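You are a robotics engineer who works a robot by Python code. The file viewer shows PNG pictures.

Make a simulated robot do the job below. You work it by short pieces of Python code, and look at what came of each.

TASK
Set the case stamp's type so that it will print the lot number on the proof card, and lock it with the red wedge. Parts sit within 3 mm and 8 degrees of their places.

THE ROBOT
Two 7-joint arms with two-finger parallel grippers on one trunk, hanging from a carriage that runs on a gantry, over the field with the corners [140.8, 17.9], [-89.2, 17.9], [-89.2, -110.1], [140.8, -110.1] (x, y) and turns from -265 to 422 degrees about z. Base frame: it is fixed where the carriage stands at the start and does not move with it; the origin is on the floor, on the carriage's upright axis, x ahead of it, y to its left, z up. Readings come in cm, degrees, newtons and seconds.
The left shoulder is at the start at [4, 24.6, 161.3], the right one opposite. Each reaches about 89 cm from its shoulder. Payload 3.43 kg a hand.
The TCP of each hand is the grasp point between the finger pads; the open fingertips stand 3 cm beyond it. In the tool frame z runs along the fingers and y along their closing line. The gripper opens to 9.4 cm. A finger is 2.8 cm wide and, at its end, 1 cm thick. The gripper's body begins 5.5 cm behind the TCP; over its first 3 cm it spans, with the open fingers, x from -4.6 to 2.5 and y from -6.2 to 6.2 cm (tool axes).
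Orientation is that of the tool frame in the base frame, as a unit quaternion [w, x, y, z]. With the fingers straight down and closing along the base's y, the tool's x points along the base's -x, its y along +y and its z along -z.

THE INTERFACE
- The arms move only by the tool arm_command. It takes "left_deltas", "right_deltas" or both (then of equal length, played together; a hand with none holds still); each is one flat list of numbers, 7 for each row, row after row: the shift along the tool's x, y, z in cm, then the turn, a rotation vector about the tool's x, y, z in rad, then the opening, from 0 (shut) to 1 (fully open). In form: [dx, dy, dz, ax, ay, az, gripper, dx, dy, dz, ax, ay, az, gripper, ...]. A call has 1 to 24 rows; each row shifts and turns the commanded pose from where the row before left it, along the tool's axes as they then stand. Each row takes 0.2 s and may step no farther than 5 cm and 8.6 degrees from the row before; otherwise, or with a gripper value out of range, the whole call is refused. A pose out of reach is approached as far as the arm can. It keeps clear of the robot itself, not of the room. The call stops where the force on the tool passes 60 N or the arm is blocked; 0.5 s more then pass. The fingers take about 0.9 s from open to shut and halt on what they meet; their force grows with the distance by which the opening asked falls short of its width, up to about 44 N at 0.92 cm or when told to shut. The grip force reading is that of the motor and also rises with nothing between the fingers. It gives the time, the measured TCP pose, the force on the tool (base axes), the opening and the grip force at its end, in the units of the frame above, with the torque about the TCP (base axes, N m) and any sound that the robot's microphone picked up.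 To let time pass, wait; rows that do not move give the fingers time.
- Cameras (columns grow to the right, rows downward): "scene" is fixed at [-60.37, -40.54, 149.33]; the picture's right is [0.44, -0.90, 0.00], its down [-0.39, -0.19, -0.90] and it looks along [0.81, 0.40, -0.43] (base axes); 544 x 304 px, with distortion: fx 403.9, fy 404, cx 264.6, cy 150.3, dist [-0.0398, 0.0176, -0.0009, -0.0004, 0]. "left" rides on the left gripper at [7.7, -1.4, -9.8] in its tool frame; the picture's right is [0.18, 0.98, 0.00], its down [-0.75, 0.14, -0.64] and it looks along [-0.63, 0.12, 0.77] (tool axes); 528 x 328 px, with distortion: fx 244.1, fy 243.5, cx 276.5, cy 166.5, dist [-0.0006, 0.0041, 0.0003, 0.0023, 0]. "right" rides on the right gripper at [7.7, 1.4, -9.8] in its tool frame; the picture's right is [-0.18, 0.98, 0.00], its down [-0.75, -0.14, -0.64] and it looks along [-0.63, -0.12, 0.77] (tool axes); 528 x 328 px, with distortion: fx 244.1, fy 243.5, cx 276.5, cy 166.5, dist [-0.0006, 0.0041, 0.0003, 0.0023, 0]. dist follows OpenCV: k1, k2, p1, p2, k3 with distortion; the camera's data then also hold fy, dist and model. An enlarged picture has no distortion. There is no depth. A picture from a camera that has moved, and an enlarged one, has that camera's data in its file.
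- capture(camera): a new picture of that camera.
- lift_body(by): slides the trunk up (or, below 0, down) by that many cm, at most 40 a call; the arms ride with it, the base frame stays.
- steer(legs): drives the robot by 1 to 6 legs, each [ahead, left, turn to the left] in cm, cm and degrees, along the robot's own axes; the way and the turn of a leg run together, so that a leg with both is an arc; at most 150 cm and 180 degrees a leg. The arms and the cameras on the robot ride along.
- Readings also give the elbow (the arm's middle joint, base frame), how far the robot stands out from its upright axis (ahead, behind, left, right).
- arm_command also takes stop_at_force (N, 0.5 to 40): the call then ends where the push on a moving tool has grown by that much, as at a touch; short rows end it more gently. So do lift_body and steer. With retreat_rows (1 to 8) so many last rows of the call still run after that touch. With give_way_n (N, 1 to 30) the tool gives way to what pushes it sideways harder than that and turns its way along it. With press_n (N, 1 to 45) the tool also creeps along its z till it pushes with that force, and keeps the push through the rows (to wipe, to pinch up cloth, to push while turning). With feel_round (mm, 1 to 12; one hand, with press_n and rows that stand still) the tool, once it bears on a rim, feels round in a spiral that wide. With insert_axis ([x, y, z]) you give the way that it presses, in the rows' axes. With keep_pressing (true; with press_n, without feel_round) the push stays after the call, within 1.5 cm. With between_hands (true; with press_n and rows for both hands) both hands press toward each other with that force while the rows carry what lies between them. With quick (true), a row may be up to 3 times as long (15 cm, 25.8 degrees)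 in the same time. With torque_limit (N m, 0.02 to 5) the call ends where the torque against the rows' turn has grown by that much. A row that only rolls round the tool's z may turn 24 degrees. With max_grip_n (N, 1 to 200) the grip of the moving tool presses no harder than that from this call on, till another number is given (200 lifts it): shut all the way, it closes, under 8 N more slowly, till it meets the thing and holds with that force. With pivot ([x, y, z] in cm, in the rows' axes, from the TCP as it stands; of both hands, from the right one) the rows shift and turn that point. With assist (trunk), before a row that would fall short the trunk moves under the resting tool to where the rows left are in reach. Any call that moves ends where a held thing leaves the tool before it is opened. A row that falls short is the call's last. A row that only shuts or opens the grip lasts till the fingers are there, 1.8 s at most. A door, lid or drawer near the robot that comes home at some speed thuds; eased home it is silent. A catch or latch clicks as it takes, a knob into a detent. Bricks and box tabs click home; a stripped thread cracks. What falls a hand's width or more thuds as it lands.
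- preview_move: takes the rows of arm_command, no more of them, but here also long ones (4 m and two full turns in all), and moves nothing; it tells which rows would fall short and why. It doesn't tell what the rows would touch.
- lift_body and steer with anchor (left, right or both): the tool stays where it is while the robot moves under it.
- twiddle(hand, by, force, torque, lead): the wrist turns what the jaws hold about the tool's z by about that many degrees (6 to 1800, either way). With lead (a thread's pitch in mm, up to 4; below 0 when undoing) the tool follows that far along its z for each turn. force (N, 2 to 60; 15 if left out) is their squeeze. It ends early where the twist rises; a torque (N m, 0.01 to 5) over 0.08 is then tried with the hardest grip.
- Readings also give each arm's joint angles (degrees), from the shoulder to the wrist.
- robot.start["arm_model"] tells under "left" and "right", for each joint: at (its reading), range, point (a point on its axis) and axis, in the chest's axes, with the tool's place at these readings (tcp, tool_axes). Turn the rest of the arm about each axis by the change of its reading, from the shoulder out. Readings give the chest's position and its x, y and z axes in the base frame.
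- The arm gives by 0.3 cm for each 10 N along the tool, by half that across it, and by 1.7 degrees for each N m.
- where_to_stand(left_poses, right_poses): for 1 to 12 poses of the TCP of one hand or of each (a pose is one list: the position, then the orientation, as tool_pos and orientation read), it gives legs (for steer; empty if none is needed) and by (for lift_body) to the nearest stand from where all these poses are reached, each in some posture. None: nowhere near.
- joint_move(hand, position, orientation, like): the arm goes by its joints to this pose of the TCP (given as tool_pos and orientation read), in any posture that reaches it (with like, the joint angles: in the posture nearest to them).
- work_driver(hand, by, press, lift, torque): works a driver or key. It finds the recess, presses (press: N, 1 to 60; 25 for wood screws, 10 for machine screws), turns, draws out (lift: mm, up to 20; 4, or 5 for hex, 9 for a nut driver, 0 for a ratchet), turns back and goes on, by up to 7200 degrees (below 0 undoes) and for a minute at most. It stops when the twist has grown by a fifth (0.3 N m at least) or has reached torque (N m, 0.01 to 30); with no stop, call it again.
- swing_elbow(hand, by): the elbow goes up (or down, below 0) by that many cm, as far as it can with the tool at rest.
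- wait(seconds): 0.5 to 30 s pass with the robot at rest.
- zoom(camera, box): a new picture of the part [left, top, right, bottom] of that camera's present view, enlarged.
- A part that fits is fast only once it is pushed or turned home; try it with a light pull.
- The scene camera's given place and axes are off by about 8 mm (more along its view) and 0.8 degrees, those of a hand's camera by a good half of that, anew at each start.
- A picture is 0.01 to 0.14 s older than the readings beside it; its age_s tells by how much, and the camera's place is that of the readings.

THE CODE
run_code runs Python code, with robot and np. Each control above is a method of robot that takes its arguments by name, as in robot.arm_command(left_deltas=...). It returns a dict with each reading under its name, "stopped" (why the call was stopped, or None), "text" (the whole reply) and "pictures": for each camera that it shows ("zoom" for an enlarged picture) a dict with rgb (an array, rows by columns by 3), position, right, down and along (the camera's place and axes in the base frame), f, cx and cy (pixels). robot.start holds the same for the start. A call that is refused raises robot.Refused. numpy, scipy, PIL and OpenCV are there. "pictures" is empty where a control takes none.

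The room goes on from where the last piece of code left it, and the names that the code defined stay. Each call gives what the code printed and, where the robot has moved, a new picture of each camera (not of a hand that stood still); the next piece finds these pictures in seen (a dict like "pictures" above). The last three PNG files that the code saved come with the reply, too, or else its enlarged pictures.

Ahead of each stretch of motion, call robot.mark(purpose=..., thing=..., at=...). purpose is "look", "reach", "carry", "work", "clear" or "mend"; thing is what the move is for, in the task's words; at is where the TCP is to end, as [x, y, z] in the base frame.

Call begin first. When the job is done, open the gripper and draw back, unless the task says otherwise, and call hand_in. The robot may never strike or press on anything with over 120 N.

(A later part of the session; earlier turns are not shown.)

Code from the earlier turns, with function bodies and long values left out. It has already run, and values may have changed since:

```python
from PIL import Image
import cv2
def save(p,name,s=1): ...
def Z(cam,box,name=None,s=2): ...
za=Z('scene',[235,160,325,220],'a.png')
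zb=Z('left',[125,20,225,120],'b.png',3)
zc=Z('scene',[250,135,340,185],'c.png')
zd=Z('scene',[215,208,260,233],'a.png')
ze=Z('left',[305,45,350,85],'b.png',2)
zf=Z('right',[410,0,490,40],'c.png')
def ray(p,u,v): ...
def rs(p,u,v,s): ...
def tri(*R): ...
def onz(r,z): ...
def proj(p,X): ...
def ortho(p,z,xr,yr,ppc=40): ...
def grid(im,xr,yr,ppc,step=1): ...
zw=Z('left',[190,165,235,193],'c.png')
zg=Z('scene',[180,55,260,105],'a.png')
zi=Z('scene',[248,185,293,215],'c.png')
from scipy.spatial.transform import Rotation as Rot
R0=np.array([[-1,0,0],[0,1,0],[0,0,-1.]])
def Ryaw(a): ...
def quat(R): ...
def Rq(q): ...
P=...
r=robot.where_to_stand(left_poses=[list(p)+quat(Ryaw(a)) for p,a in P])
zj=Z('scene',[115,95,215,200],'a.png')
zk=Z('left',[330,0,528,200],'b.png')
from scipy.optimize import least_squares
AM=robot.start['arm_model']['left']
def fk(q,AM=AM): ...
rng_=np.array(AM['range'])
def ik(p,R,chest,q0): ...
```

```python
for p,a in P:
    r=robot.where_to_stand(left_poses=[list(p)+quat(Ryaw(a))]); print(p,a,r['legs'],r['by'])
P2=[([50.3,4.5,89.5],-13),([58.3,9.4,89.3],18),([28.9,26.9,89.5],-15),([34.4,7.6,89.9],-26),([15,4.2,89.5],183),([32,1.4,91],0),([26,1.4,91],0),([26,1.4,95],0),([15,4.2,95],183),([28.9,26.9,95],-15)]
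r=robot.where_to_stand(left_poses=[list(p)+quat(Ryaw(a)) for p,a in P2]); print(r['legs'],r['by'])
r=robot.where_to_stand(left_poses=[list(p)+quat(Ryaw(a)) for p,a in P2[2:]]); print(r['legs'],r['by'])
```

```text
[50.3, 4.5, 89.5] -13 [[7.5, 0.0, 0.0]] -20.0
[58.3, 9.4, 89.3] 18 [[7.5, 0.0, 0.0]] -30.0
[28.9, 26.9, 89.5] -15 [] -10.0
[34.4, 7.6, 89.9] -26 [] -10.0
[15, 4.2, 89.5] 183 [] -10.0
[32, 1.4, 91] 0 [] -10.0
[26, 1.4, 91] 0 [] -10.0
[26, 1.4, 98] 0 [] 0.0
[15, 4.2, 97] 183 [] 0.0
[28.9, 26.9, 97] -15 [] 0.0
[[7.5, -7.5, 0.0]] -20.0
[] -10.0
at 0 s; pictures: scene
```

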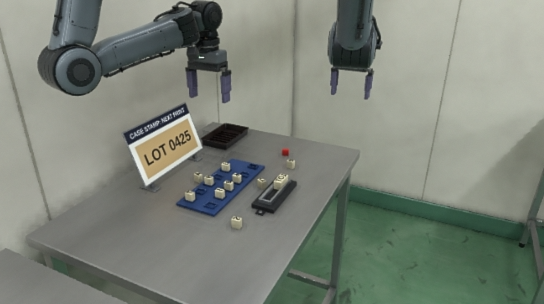

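```python
LOG=[]
def pose(r): return np.array(r['left_tool_pos'],float),Rq(r['left_orientation'])
def show(r):
    p,R=pose(r); e=Rot.from_matrix(R@R0.T).as_euler('xyz',degrees=True)
    print('t',r['t'],'pos',p,'rpy',e,'F',r['left_force'],'T',r['left_wrist_torque'],'gap',r['left_finger_gap'],'gf',r['left_finger_force'],'stopped',r['stopped'],'q',r['left_joint angles'])
zfa=Z('left',[140,80,228,135]); zfb=Z('left',[325,110,413,165])
robot.mark(purpose='reach',thing='type 0',at=[50.3,4.5,89.5])
r=robot.steer(legs=[[7.5,-7.5,0]]); show(r)
V1=dict(r=r,z=[Z('left',[200,0,330,90]),Z('left',[130,0,260,90])])
r=robot.lift_body(by=-20); show(r); print(r['text'])
```

```text
t 1.4 pos [ 33.9   10.98 117.59] rpy [ 0.11  0.   -0.11] F [-0.6, -1.3, 0.5] T [0.02, 0.01, -0.02] gap 9.4 gf 0.0 stopped None q [-25.8, 7.3, -14.3, 132.6, 0.6, -105.8, 15.4]
t 4.4 pos [33.8  10.99 97.51] rpy [0.11 0.   0.  ] F [0.2, -0.7, -0.1] T [-0.02, -0.01, 0.01] gap 9.4 gf 0.0 stopped None q [-25.9, 7.3, -14.3, 132.5, 0.6, -105.7, 15.4]
t: 4.4
left_tool_pos: [33.8, 10.99, 97.51]
left_orientation: [0.0, 0.0, 1.0, 0.001]
left_force: [0.2, -0.7, -0.1]
left_wrist_torque: [-0.02, -0.01, 0.01]
left_finger_gap: 9.4
left_finger_force: 0.0
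left_joint angles: [-25.9, 7.3, -14.3, 132.5, 0.6, -105.7, 15.4]
left_elbow: [-0.32, 20.63, 110.05]
right_tool_pos: [65.57, -19.67, 93.72]
right_orientation: [0.0, 0.0, 1.0, 0.0]
right_force: [-0.6, 0.2, -0.9]
right_wrist_torque: [-0.01, -0.02, -0.01]
right_finger_gap: 9.42
right_finger_force: 0.1
right_joint angles: [28.5, -6.1, -11.2, 64.9, -0.2, -94.0, 12.9]
right_elbow: [30.59, -27.78, 113.23]
trunk travel left (down, up): [-56.6, 21.5]
robot x, y, heading: [7.49, -7.1, -0.2]
stands out: [62.7, 15.2, 34.3, 30.9]
chest position: [7.46, -7.38, 141.49]
chest axes: [[1.0, 0.0009, 0.0], [-0.0009, 1.0, 0.0], [0.0, 0.0, 1.0]]
at 4 s; pictures: scene, right, left, 035_zoom.png, 037_zoom.png, 038_zoom.png
```

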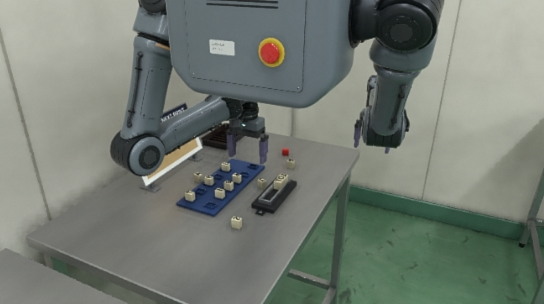

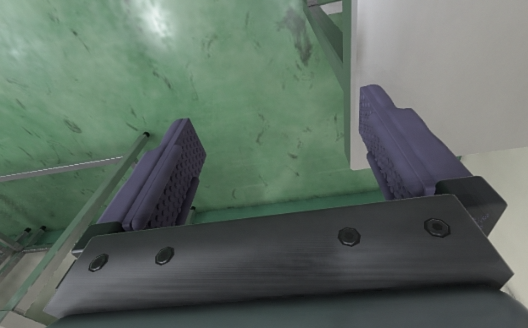

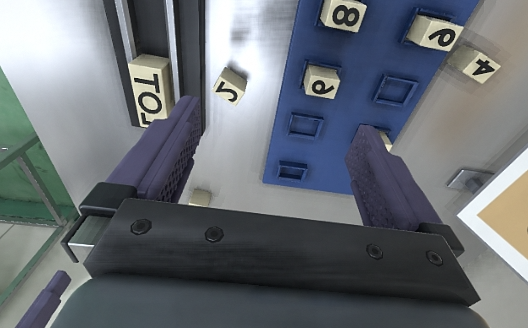

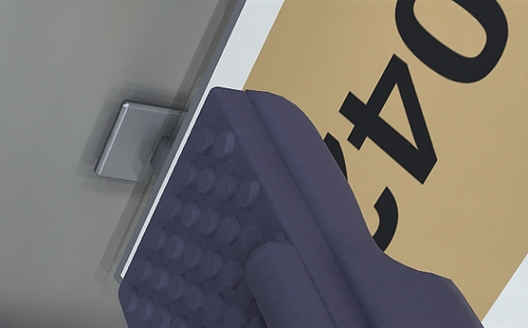

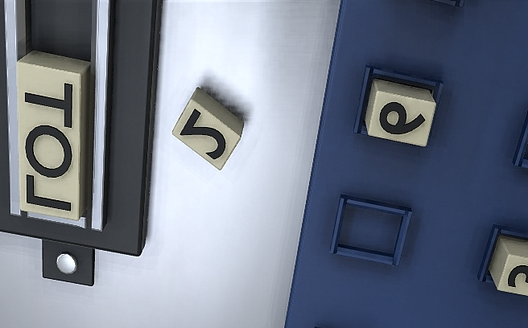

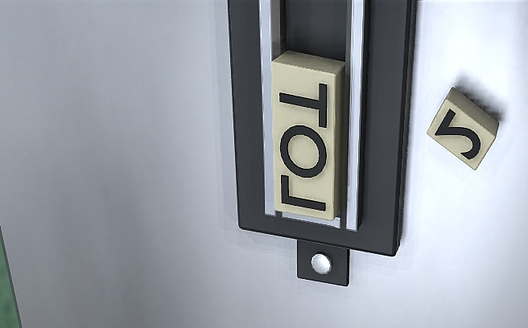

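```python
V2=dict(r=r)
V2['lot']=Z('left',[105,45,215,130],'a.png')
V2['two']=Z('left',[190,55,278,110],'b.png')
V2['four']=Z('left',[410,25,510,90],'c.png')
V2['fa']=Z('left',[140,80,228,135]); V2['fb']=Z('left',[325,110,413,165])
V2['full']=robot.capture(camera='left')['pictures']['left']
```

```text
at 4 s; pictures: a.png, b.png, c.png
```

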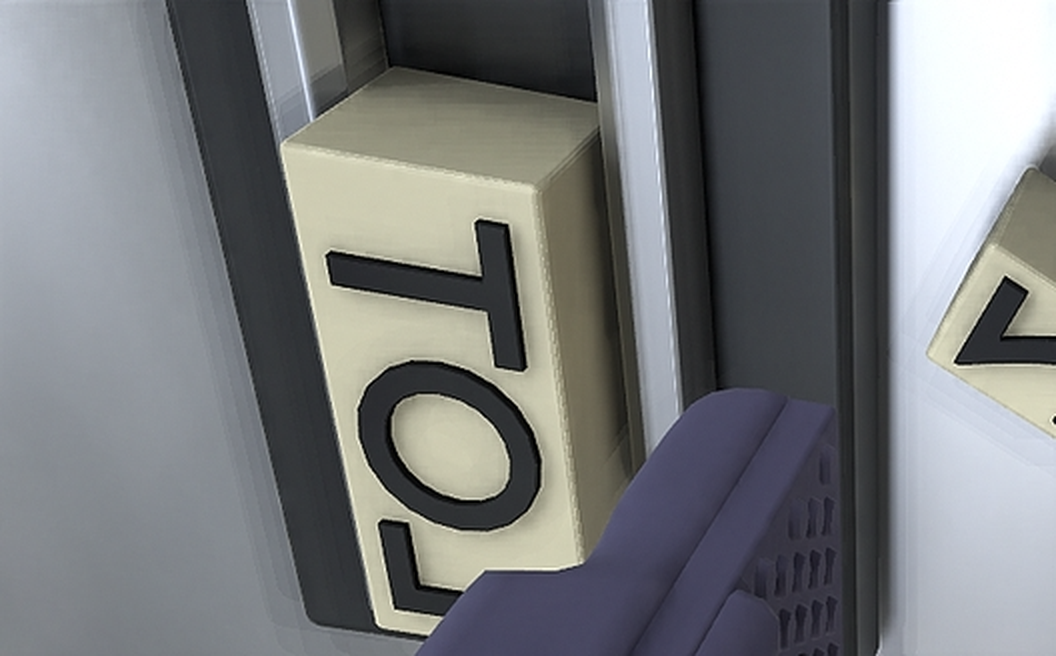

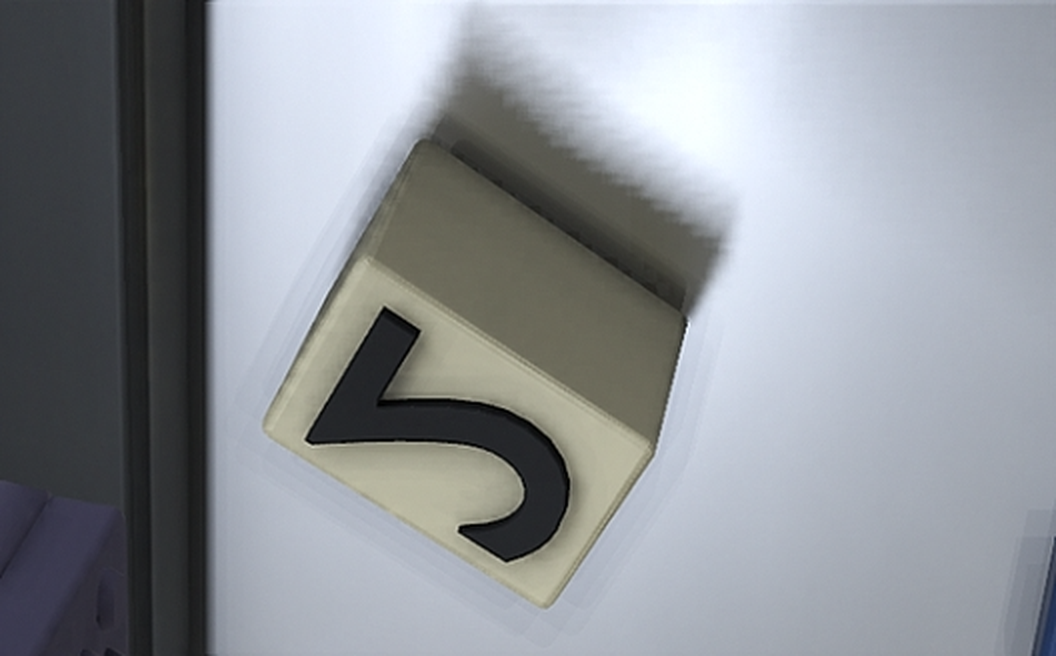

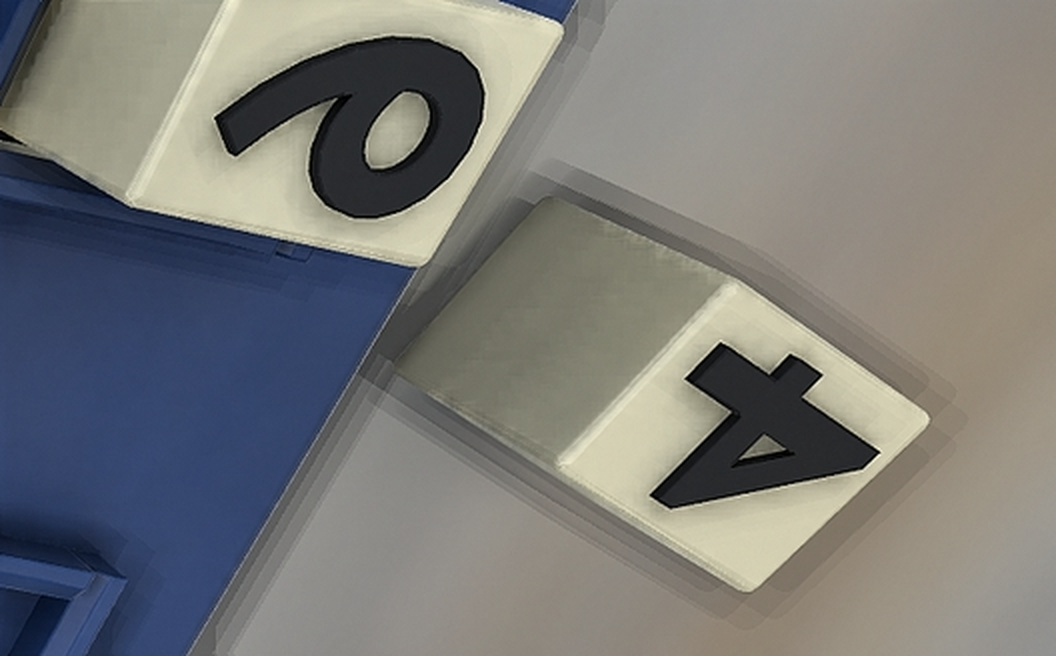

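```python
def overlay(p,pts,name,s=2,lines=None):
    im=np.array(Image.fromarray(p['rgb']).resize((p['rgb'].shape[1]*s,p['rgb'].shape[0]*s),Image.LANCZOS))
    uv=(proj(p,np.array(pts))+.5)*s-.5
    for u,v in uv: cv2.circle(im,(int(round(u)),int(round(v))),4,(255,0,0),1)
    for i,j in (lines or []): cv2.line(im,tuple(np.round(uv[i]).astype(int).tolist()),tuple(np.round(uv[j]).astype(int).tolist()),(0,255,0),1)
    Image.fromarray(im).save(name); return uv
p,R=pose(r)
tips=np.array([[sx*1.4,sy*4.7,3] for sy in(-1,1) for sx in(1,-1)])
print(overlay(V2['fa'],p+tips@R.T,'a.png'))
print(overlay(V2['fb'],p+tips@R.T,'b.png'))
V2['sc']=Z('scene',[220,130,280,170]); print(overlay(V2['sc'],p+tips@R.T,'c.png'))
```

```text
[[ 680.44  152.24]
 [ 692.31  664.92]
 [2627.93  494.54]
 [2424.37  934.55]]
[[-1524.95  -208.83]
 [-1513.03   306.22]
 [  431.54   135.05]
 [  227.05   577.1 ]]
[[703.69 533.9 ]
 [768.78 473.04]
 [273.43 434.13]
 [344.46 376.94]]
at 4 s; pictures: a.png, b.png, c.png
```

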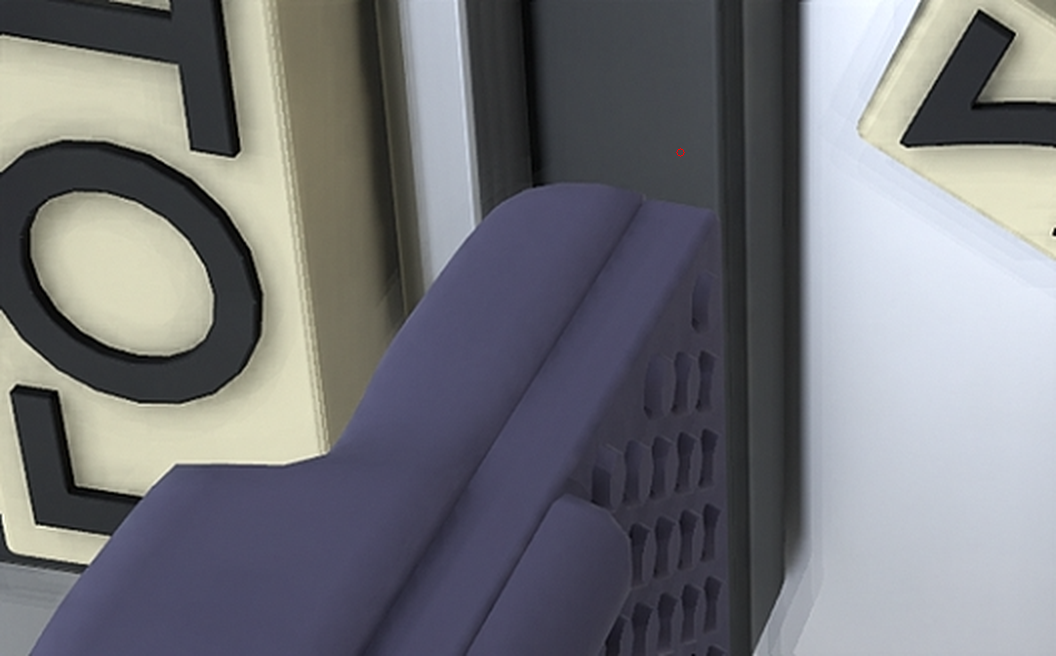

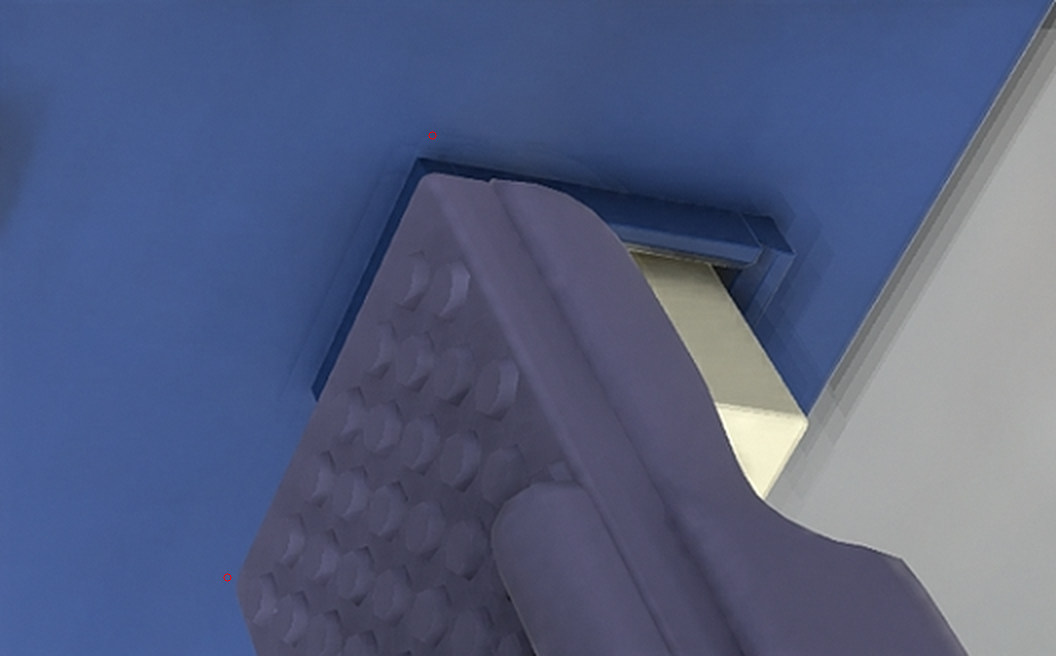

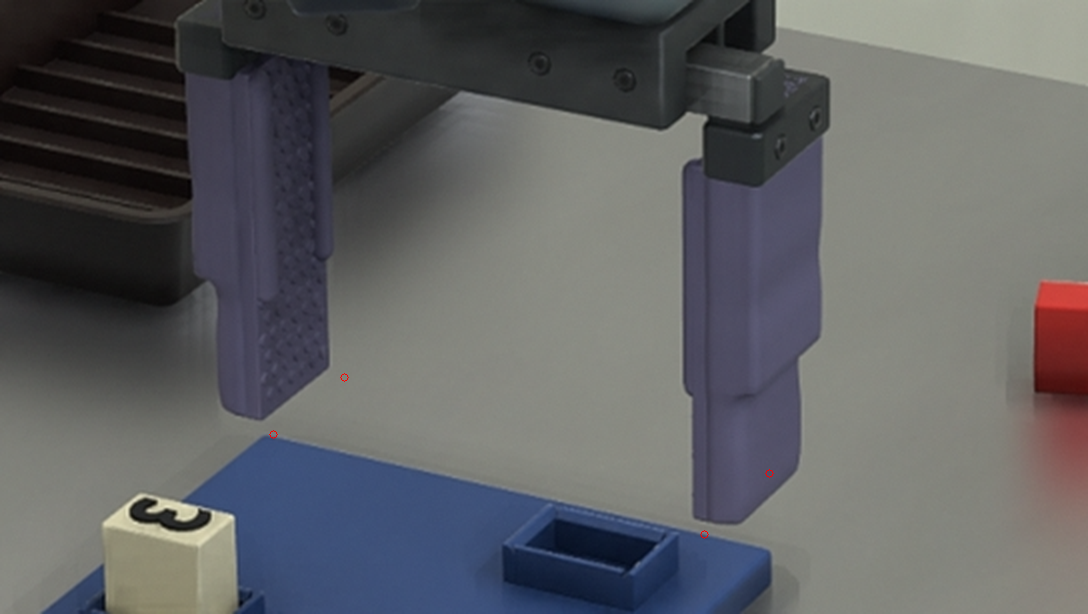

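```python
VIEWS={'0':pose(robot.start),'1':pose(V1['r']),'2':pose(V2['r'])}
OBS=[]
def add(p,cam,view,s,**pts):
    for k,(u,v) in pts.items(): OBS.append((p,cam,view,k,(u+.5)/s-.5,(v+.5)/s-.5))
# names: n/f near/far (-x/+x), p/m (+y/-y)
add(za,'scene','0',2,Lnp=(478,215),Lnm=(551,235),Lfp=(553,138),Lfm=(624,153),T2fp=(353,182),T2fm=(401,211),T2nm=(361,229),T2np=(313,198),B2nm=(362,298),B2np=(315,267))
add(zb,'left','0',3,Lnp=(694,450),Lnm=(537,426),Lfp=(728,770),Lfm=(583,747),T2fp=(1075,645),T2fm=(949,564),T2nm=(988,490),T2np=(1117,571),B2nm=(1027,441),B2np=(1147,523))
add(V2['lot'],'left','2',2,Lnp=(539,186),Lnm=(282,145),Lfm=(374,629))
add(V2['two'],'left','2',2,T2fp=(547,610),T2fm=(261,431),T2nm=(367,259),T2np=(653,450),B2nm=(421,137),B2np=(688,319))
add(ze,'left','0',2,T4nm=(433,210),T4np=(637,321),T4fp=(548,468),T4fm=(346,359),B4nm=(403,136),B4fm=(316,276))
add(V2['four'],'left','2',2,T4nm=(733,284),T4np=(932,419),T4fp=(751,594),T4fm=(560,467),B4nm=(547,193),B4fm=(393,367))
add(V1['z'][0],'left','1',1,Lnp=(83,72),Lnm=(17,63),Lfp=(80,219),Lfm=(19,210),T2fp=(220,170),T2fm=(172,133),T2nm=(193,99),T2np=(242,137))
add(zc,'scene','0',2,Wfp=(391,166),Wfm=(471,169),Wnm=(470,187),Wnp=(386,184),T0fp=(475,293),T0fm=(543,316),T0nm=(511,335),T0np=(442,312))
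add(zw,'left','0',2,Wfp=(657,453),Wfm=(421,476),Wnm=(377,374),Wnp=(615,349))
add(zj,'scene','0',2,CL=(447,412),CT=(548,350)); add(zk,'left','0',2,CL=(687,50),CT=(570,268))
add(V2['fa'],'left','2',2,F_nm=(718,210)); add(V2['fb'],'left','2',2,F_np=(425,172),F_fp=(236,582))
add(V2['sc'],'scene','2',2,F_np=(262,419),F_fp=(329,367),F_nm=(693,520))
add(zg,'scene','0',2,F_np=(207,528),F_fp=(274,496),F_nm=(570,590))
GAP={'0':9.4,'1':9.4,'2':9.4}
def corr(p,d,dv=None):
    A=np.stack([p['right'],p['down'],p['along']],1).astype(float)
    pos=np.array(p['position'],float)+A@d[:3]; A=A@Rot.from_rotvec(np.radians(d[3:6])).as_matrix()
    if dv is not None: pos=pos+dv[:3]; A=Rot.from_rotvec(np.radians(dv[3:])).as_matrix()@A
    q=dict(p); q.update(position=pos,right=A[:,0],down=A[:,1],along=A[:,2]); return q
def BA(verbose=True,extra=None):
    global CAL,PTS,DV,FING
    names=sorted({o[3] for o in OBS if not o[3].startswith('F_')}); vs=sorted(VIEWS)
    X0=[]
    for n in names:
        Rr=[ray(o[0],o[4],o[5]) for o in OBS if o[3]==n]
        X0.append(tri(*Rr)[0] if len(Rr)>1 else onz(Rr[0],87.7))
    def un(x): return dict(left=x[:6],scene=x[6:12]),x[12:15],{v:x[15+6*i:21+6*i] for i,v in enumerate(vs)},{n:x[15+6*len(vs)+3*i:][:3] for i,n in enumerate(names)}
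    def f(x,rep=False):
        C,F,D,Pt=un(x); res=[]
        for p,cam,v,n,u,w in OBS:
            if n.startswith('F_'):
                t=np.array([(1.4+F[0])*(1 if n[2]=='n' else -1),(GAP[v]/2+F[1])*(1 if n[3]=='p' else -1),3+F[2]])
                X=VIEWS[v][0]+VIEWS[v][1]@t
                if cam=='scene': X=X+D[v][:3]
                q=corr(p,C[cam])
            else: X=Pt[n]; q=corr(p,C[cam],D[v] if cam=='left' else None)
            e=(proj(q,X)[0]-[u,w])/p['f']*np.linalg.norm(X-q['position'])
            res+=list(e/0.025)
            if rep and np.abs(e).max()>0.05: print('  res',cam,v,n,e)
        res+=list(C['left']/[.3,.3,.3,.35,.35,.35])+list(C['scene']/[.5,.5,.9,.55,.55,.55])+list(F/[.1,.08,.05])
        for v in vs: res+=list(D[v]/[.05,.05,.05,.06,.06,.06])
        # tops of loose blocks level, bottoms level, upright edges
        for pre in 'TBLW':
            zz=np.array([Pt[n][2] for n in names if n[0]==pre])
            if len(zz): res+=list((zz-zz.mean())/0.03)
        for n in names:
            if n[0]=='B' and 'T'+n[1:] in Pt: res+=list((Pt[n]-Pt['T'+n[1:]])[:2]/0.04)
        if extra: res+=list(extra(Pt))
        return np.array(res)
    x0=np.r_[np.zeros(15+6*len(vs)),np.ravel(X0)]
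    s=least_squares(f,x0,loss='soft_l1',f_scale=2); CAL,FING,DV,PTS=un(s.x); f(s.x,True)
    sd=np.sqrt(np.diag(np.linalg.inv(s.jac.T@s.jac))); Cs,Fs,Ds,Ps=un(sd)
    print('cost',2*s.cost,len(s.fun),len(x0)); print(CAL,Cs,FING); print(DV)
    if verbose:
        for n in names: print(n,PTS[n],Ps[n])
BA()
```

```text
res scene 0 Lnm [ 0.07 -0.03]
  res left 1 Lnm [ 0.06 -0.03]
  res left 1 Lfm [ 0.07 -0.02]
cost 97.89731846064817 213 111
{'left': array([-0.08, -0.1 , -0.41, -0.15, -0.05, -0.01]), 'scene': array([-0.53,  0.18, -1.1 , -0.01,  0.37,  0.08])} {'left': array([0.04, 0.05, 0.08, 0.14, 0.14, 0.12]), 'scene': array([0.33, 0.28, 0.36, 0.14, 0.16, 0.11])} [-0.07  0.04  0.01]
{'0': array([ 0.  , -0.05,  0.04, -0.08, -0.01,  0.04]), '1': array([ 0.01,  0.  , -0.06,  0.01,  0.01,  0.  ]), '2': array([-0.  ,  0.05,  0.02,  0.05, -0.03, -0.03])}
B2nm [33.91  6.24 85.03] [0.08 0.06 0.1 ]
B2np [34.92  8.32 85.04] [0.08 0.06 0.1 ]
B4fm [29.92 25.27 85.01] [0.08 0.07 0.1 ]
B4nm [28.44 25.71 85.  ] [0.08 0.07 0.1 ]
CL [19.69 37.38 92.83] [0.09 0.1  0.1 ]
CT [28.05 37.49 92.63] [0.09 0.09 0.1 ]
Lfm [38.88 -0.16 89.12] [0.08 0.08 0.09]
Lfp [38.83  2.21 89.09] [0.08 0.07 0.1 ]
Lnm [33.57 -0.14 89.09] [0.08 0.07 0.09]
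Lnp [33.47  2.23 89.15] [0.07 0.07 0.09]
T0fm [51.59  2.58 87.5 ] [0.16 0.09 0.1 ]
T0fp [52.06  4.82 87.5 ] [0.16 0.09 0.1 ]
T0nm [50.14  2.94 87.5 ] [0.16 0.09 0.1 ]
T0np [50.58  5.2  87.5 ] [0.16 0.09 0.1 ]
T2fm [35.27  5.56 87.51] [0.08 0.06 0.09]
T2fp [36.29  7.65 87.5 ] [0.08 0.06 0.09]
T2nm [33.91  6.25 87.48] [0.07 0.06 0.09]
T2np [34.9   8.33 87.49] [0.07 0.06 0.09]
T4fm [29.92 25.28 87.51] [0.07 0.07 0.1 ]
T4fp [30.56 27.54 87.5 ] [0.08 0.07 0.1 ]
T4nm [28.46 25.7  87.49] [0.07 0.07 0.1 ]
T4np [29.06 27.94 87.5 ] [0.08 0.07 0.1 ]
Wfm [60.4   8.39 87.04] [0.17 0.1  0.15]
Wfp [59.65 10.67 87.02] [0.17 0.09 0.15]
Wnm [59.12  7.93 87.04] [0.16 0.1  0.15]
Wnp [58.29 10.24 87.05] [0.16 0.09 0.15]
at 4 s; pictures: none, as the robot has not moved
```

```python
from scipy.interpolate import PchipInterpolator
STATE={'r':r,'g':1.0}
def cur(): return pose(STATE['r'])
def yaw_of(R): 
    M=R@R0.T; return np.degrees(np.arctan2(M[1,0],M[0,0]))
def mkrows(poses,gs,start=None):
    p,R=start or cur(); rows=[]
    for (p2,R2),g in zip(poses,gs):
        rows+=list(R.T@(p2-p))+list(Rot.from_matrix(R.T@R2).as_rotvec())+[float(g)]
        p,R=p2,R2
    return [float(x) for x in rows]
def plan(wps,yaw,g=None,step=3.2,astep=7.5,n=None,yaw0=None,turn=(0,1),gspan=(0,0.8),start=None):
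    p0,Rs=start or cur(); W=np.array([p0]+[np.array(w,float) for w in wps])
    s=np.r_[0,np.cumsum(np.linalg.norm(np.diff(W,axis=0),axis=1)+1e-6)]
    f=PchipInterpolator(s/s[-1],W); 
    y0=yaw_of(Rs) if yaw0 is None else yaw0
    tilt=Rot.from_matrix(Ryaw(y0).T@Rs).as_rotvec()
    g0=STATE['g']; g=g0 if g is None else g
    N=n or 2
    while True:
        t=np.arange(1,N+1)/N; e=0.45*t+0.55*(3*t**2-2*t**3)
        Pp=f(e); a=np.clip((t-turn[0])/(turn[1]-turn[0]),0,1)
        Y=y0+(yaw-y0)*a
        if n or (np.linalg.norm(np.diff(np.vstack([p0,Pp]),axis=0),axis=1).max()<=step and np.abs(np.diff(np.r_[y0,Y])).max()<=astep): break
        N+=1
    gs=g0+(g-g0)*np.clip((t-gspan[0])/(gspan[1]-gspan[0]),0,1)
    return [(Pp[i],Ryaw(Y[i])@Rot.from_rotvec(tilt*(1-a[i])).as_matrix()) for i in range(N)],list(gs)
def run(poses,gs,start=None,**kw):
    rows=mkrows(poses,gs,start); r=robot.arm_command(left_deltas=rows,**kw)
    STATE['r']=r; STATE['g']=gs[-1]; show(r); LOG.append(r)
    print('   aim',poses[-1][0],round(yaw_of(poses[-1][1]),2),'rows',len(poses), r.get('sound',''))
    return r
def ex(yaw): return np.array([np.cos(np.radians(yaw)),np.sin(np.radians(yaw)),0])
def ey(yaw): return ex(yaw+90)
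c0=np.array([51.09,3.89,87.5]); g0=c0-0.7*ex(-12)+[0,0,1.85]
ps,gs=plan([g0+[0,0,3.5]],-12,g=0.45)
print(robot.preview_move(left_deltas=mkrows(ps,gs))['text'])
robot.mark(purpose='reach',thing='type 0',at=g0.round(2).tolist())
r=run(ps,gs); print(r['text'])
```

```text
every row is in reach
t 7.0 pos [50.6   4.13 93.06] rpy [  0.24  -0.09 -11.82] F [-0.3, 0.2, 0.1] T [0.03, -0.02, -0.01] gap 4.2 gf 0.1 stopped None q [2.9, -2.9, -15.1, 98.2, -10.9, -101.8, 14.1]
   aim [50.41  4.04 92.85] -12.0 rows 8 
t: 7.0
left_tool_pos: [50.6, 4.13, 93.06]
left_orientation: [0.001, 0.103, 0.995, 0.002]
left_force: [-0.3, 0.2, 0.1]
left_wrist_torque: [0.03, -0.02, -0.01]
left_finger_gap: 4.2
left_finger_force: 0.1
left_joint angles: [2.9, -2.9, -15.1, 98.2, -10.9, -101.8, 14.1]
left_elbow: [16.2, 14.66, 107.72]
right_tool_pos: [65.57, -19.66, 93.68]
right_orientation: [0.0, -0.001, 1.0, 0.0]
right_force: [-0.2, 0.5, -0.2]
right_wrist_torque: [-0.01, -0.03, 0.01]
right_finger_gap: 9.42
right_finger_force: 0.1
right_joint angles: [28.5, -6.1, -11.2, 64.9, -0.1, -94.0, 12.9]
right_elbow: [30.59, -27.78, 113.23]
left joints allow a turn about the tool's z of: [0.0, -210.0]
trunk travel left (down, up): [-56.6, 21.5]
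robot x, y, heading: [7.49, -7.1, -0.2]
stands out: [62.7, 9.4, 30.6, 30.9]
chest position: [7.46, -7.38, 141.45]
chest axes: [[1.0, 0.0009, 0.0], [-0.0009, 1.0, 0.0], [0.0, 0.0, 1.0]]
at 7 s; pictures: scene, left
```

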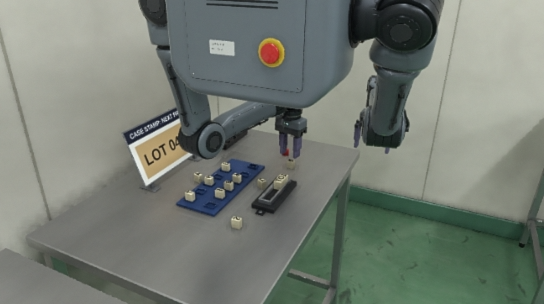

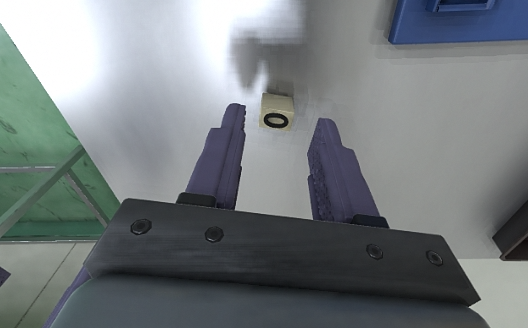

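```python
V3=dict(r=r); VIEWS['3']=pose(r); GAP['3']=4.22
V3['z']=Z('left',[222,80,338,152],'a.png')
V3['sc']=Z('scene',[260,130,320,175],'b.png')
V3['rack']=Z('left',[380,0,468,55],'c.png')
```

```text
at 7 s; pictures: a.png, b.png, c.png
```

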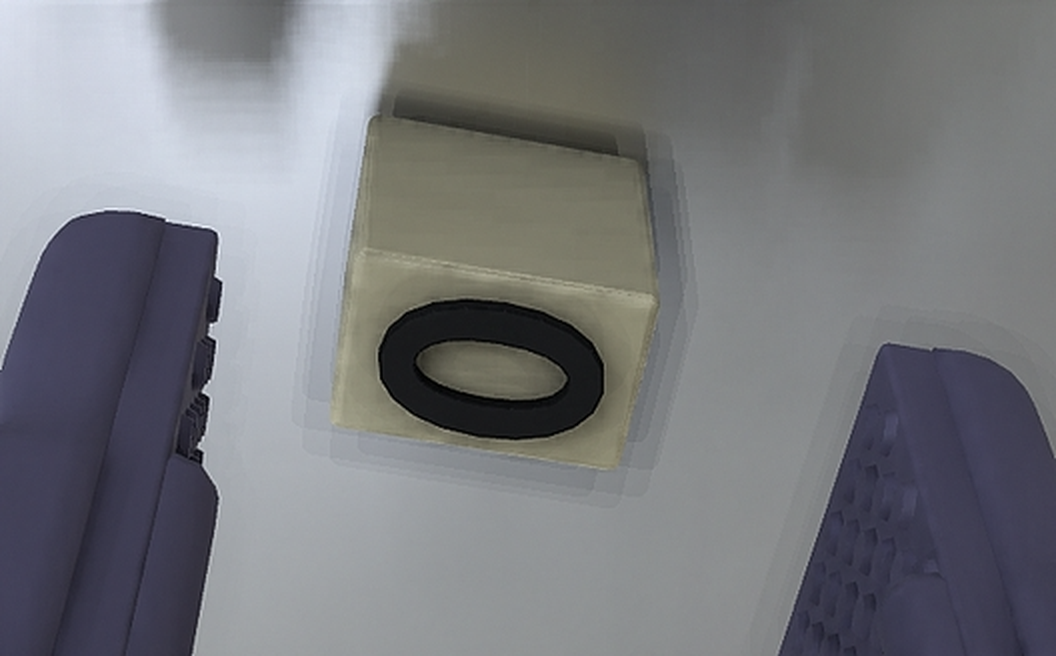

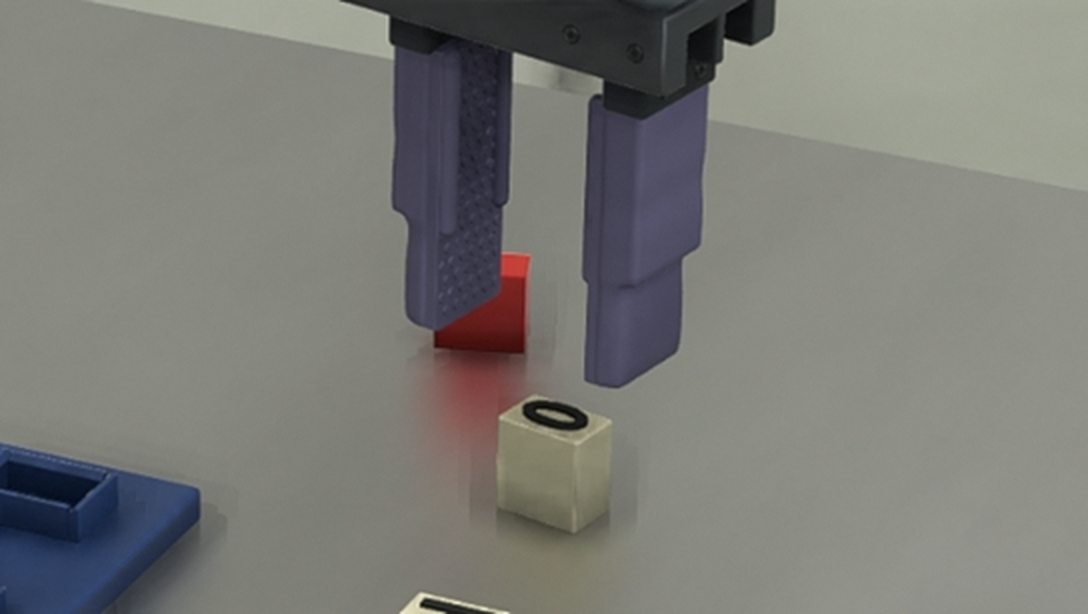

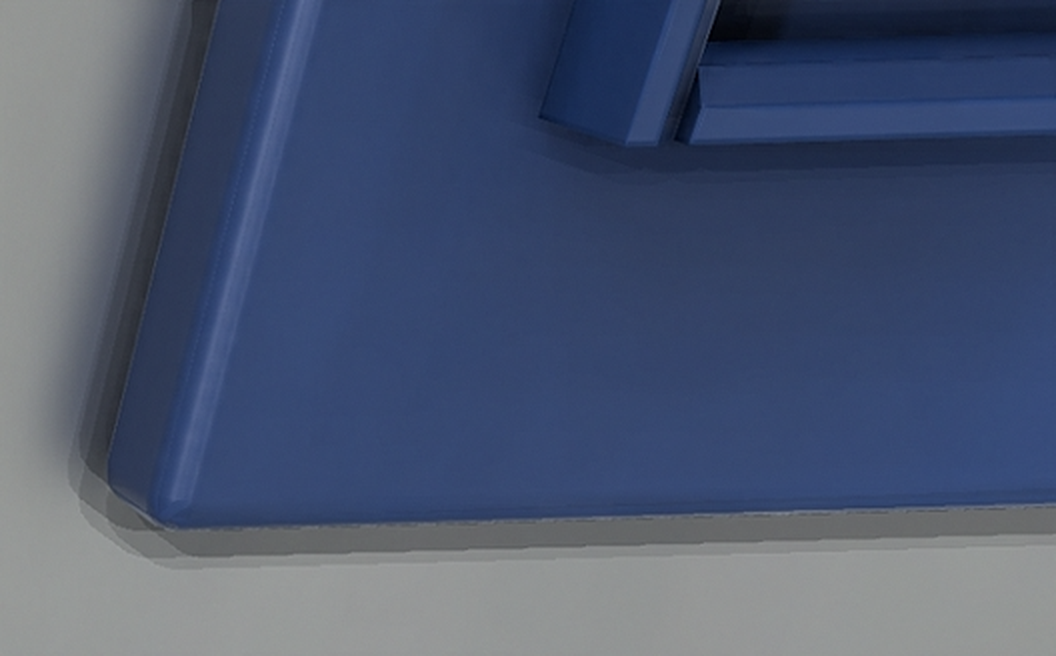

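```python
add(V3['z'],'left','3',2,T0nm=(358,250),T0np=(658,297),T0fp=(616,471),T0fm=(331,426),B0nm=(372,115),B0np=(641,158),F_nm=(218,231),F_np=(883,343))
add(V3['sc'],'scene','3',2,F_np=(437,330),F_fp=(500,291),F_nm=(584,383))
add(zc,'scene','0',2,B0nm=(509,415),B0np=(443,388))
BA()
```

```text
res scene 0 Lnm [ 0.07 -0.03]
  res left 1 Lnm [ 0.06 -0.03]
  res left 1 Lfm [ 0.07 -0.02]
  res left 2 F_nm [-0.01 -0.06]
  res scene 3 F_nm [ 0.   -0.07]
  res scene 0 B0np [-0.05  0.04]
cost 129.92599811877253 251 123
{'left': array([-0.05, -0.09, -0.43, -0.16, -0.1 , -0.06]), 'scene': array([-0.39,  0.32, -1.1 ,  0.08,  0.31, -0.02])} {'left': array([0.03, 0.05, 0.07, 0.11, 0.12, 0.11]), 'scene': array([0.27, 0.23, 0.26, 0.1 , 0.12, 0.09])} [-0.06  0.05  0.  ]
{'0': array([ 0.  , -0.04,  0.05, -0.09, -0.01,  0.05]), '1': array([ 0.01,  0.  , -0.06,  0.01,  0.01,  0.01]), '2': array([ 0.01,  0.04,  0.06,  0.04, -0.02, -0.03]), '3': array([-0.01, -0.  , -0.05,  0.  , -0.  , -0.01])}
B0nm [50.18  2.94 85.09] [0.07 0.05 0.08]
B0np [50.63  5.19 85.13] [0.07 0.05 0.08]
B2nm [33.91  6.23 85.1 ] [0.06 0.05 0.08]
B2np [34.92  8.31 85.11] [0.06 0.05 0.08]
B4fm [29.92 25.25 85.09] [0.06 0.06 0.08]
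B4nm [28.44 25.69 85.07] [0.06 0.06 0.08]
CL [19.7  37.39 92.82] [0.08 0.08 0.09]
CT [28.05 37.5  92.64] [0.07 0.08 0.09]
Lfm [38.89 -0.17 89.19] [0.07 0.05 0.08]
Lfp [38.84  2.21 89.16] [0.06 0.05 0.08]
Lnm [33.58 -0.15 89.16] [0.06 0.05 0.08]
Lnp [33.48  2.23 89.22] [0.06 0.05 0.08]
T0fm [51.71  2.63 87.55] [0.07 0.05 0.08]
T0fp [52.19  4.9  87.54] [0.07 0.05 0.08]
T0nm [50.18  2.95 87.57] [0.06 0.05 0.08]
T0np [50.63  5.22 87.57] [0.06 0.05 0.08]
T2fm [35.28  5.56 87.58] [0.06 0.05 0.08]
T2fp [36.29  7.64 87.56] [0.06 0.05 0.08]
T2nm [33.92  6.24 87.54] [0.06 0.05 0.08]
T2np [34.9   8.32 87.55] [0.06 0.04 0.08]
T4fm [29.92 25.27 87.58] [0.06 0.06 0.08]
T4fp [30.56 27.52 87.56] [0.06 0.07 0.08]
T4nm [28.46 25.68 87.55] [0.06 0.06 0.08]
T4np [29.06 27.92 87.56] [0.06 0.07 0.08]
Wfm [60.33  8.39 87.19] [0.14 0.07 0.12]
Wfp [59.58 10.67 87.16] [0.14 0.07 0.12]
Wnm [59.06  7.94 87.19] [0.13 0.07 0.12]
Wnp [58.23 10.24 87.19] [0.13 0.07 0.12]
at 7 s; pictures: none, as the robot has not moved
```

```python
c0=np.array([51.18,3.92,87.55]); g0=c0-0.7*ex(-11.6)+[0,0,1.85]
robot.mark(purpose='reach',thing='type 0',at=g0.round(2).tolist())
ps,gs=plan([g0],-11.6,g=0.38,step=1.5)
ps+= [ps[-1]]; gs+=[0.0]
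r=run(ps,gs,max_grip_n=28)
V4=dict(r=r); V4['z']=Z('left',[222,80,338,152],'a.png'); V4['sc']=Z('scene',[265,140,315,175],'b.png')
```

```text
t 9.2 pos [50.38  4.08 89.39] rpy [ -0.58   0.06 -11.71] F [0.5, -0.4, -0.2] T [-0.03, -0.02, 0.02] gap 2.25 gf 25.9 stopped None q [2.3, -2.3, -15.0, 92.9, -10.7, -95.8, 13.9]
   aim [50.49  4.06 89.4 ] -11.6 rows 5
at 9 s; pictures: scene, left, a.png, b.png
```

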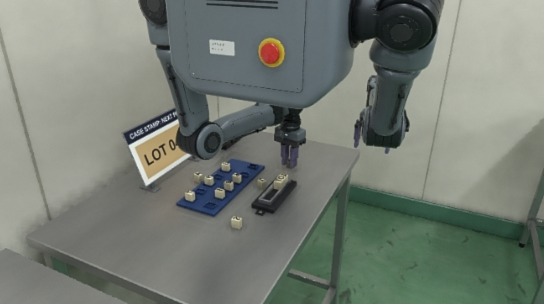

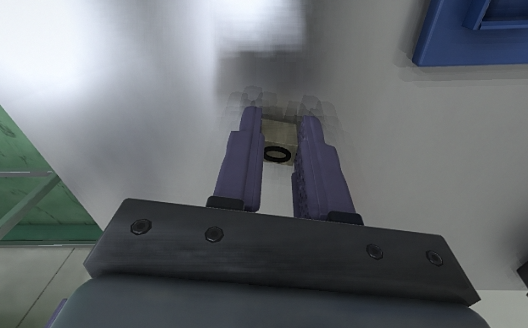

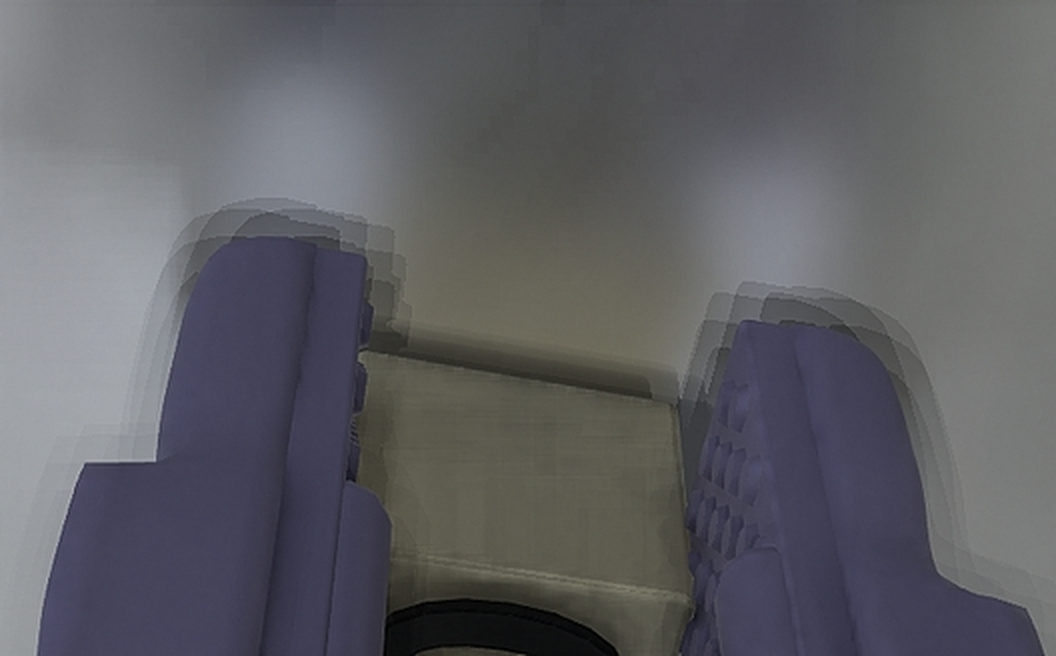

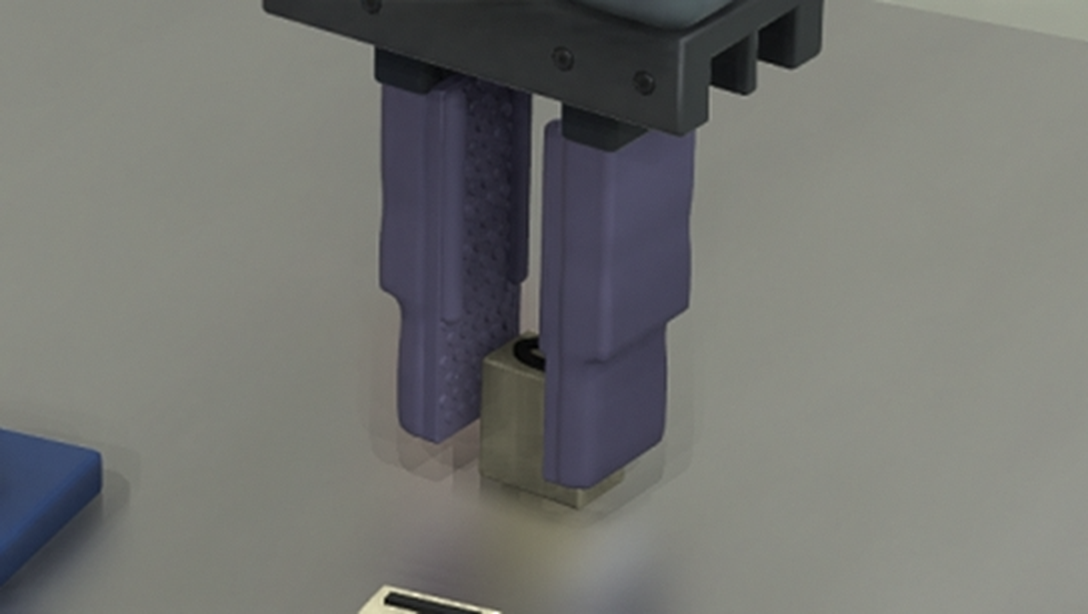

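```python
robot.mark(purpose='carry',thing='type 0',at=[31.9,1.04,91.0])
ps,gs=plan([[50.0,4.0,92.5],[45,2.8,95.2],[34,1.15,95.3],[31.7,1.04,94.4],[31.4,1.04,92.7]],0,step=3.0,turn=(0.2,0.8))
print(np.array([p for p,_ in ps]))
pv=robot.preview_move(left_deltas=mkrows(ps,gs))['text']; print(pv)
if 'every row' in pv:
    r=run(ps,gs)
    V5=dict(r=r); V5['z']=Z('left',[205,75,355,168],'a.png'); V5['sc']=Z('scene',[245,160,305,205],'b.png'); V5['up']=Z('left',[205,0,355,93],'c.png')
```

```text
[[50.3   4.06 90.87]
 [50.    4.   92.51]
 [48.62  3.65 93.96]
 [45.95  3.   95.08]
 [43.32  2.48 95.23]
 [40.54  1.98 95.27]
 [37.74  1.54 95.29]
 [35.18  1.24 95.3 ]
 [32.85  1.09 95.09]
 [31.59  1.04 94.11]
 [31.4   1.04 92.7 ]]
every row is in reach
t 11.8 pos [31.19  0.8  92.45] rpy [ 0.34 -0.11 -0.11] F [-0.2, 0.3, -0.4] T [-0.03, 0.01, 0.02] gap 2.25 gf 25.8 stopped None q [-19.5, 12.8, -34.6, 122.0, -8.3, -99.0, 44.6]
   aim [31.4   1.04 92.7 ] 0.0 rows 11
at 12 s; pictures: scene, left, a.png, b.png, c.png
```

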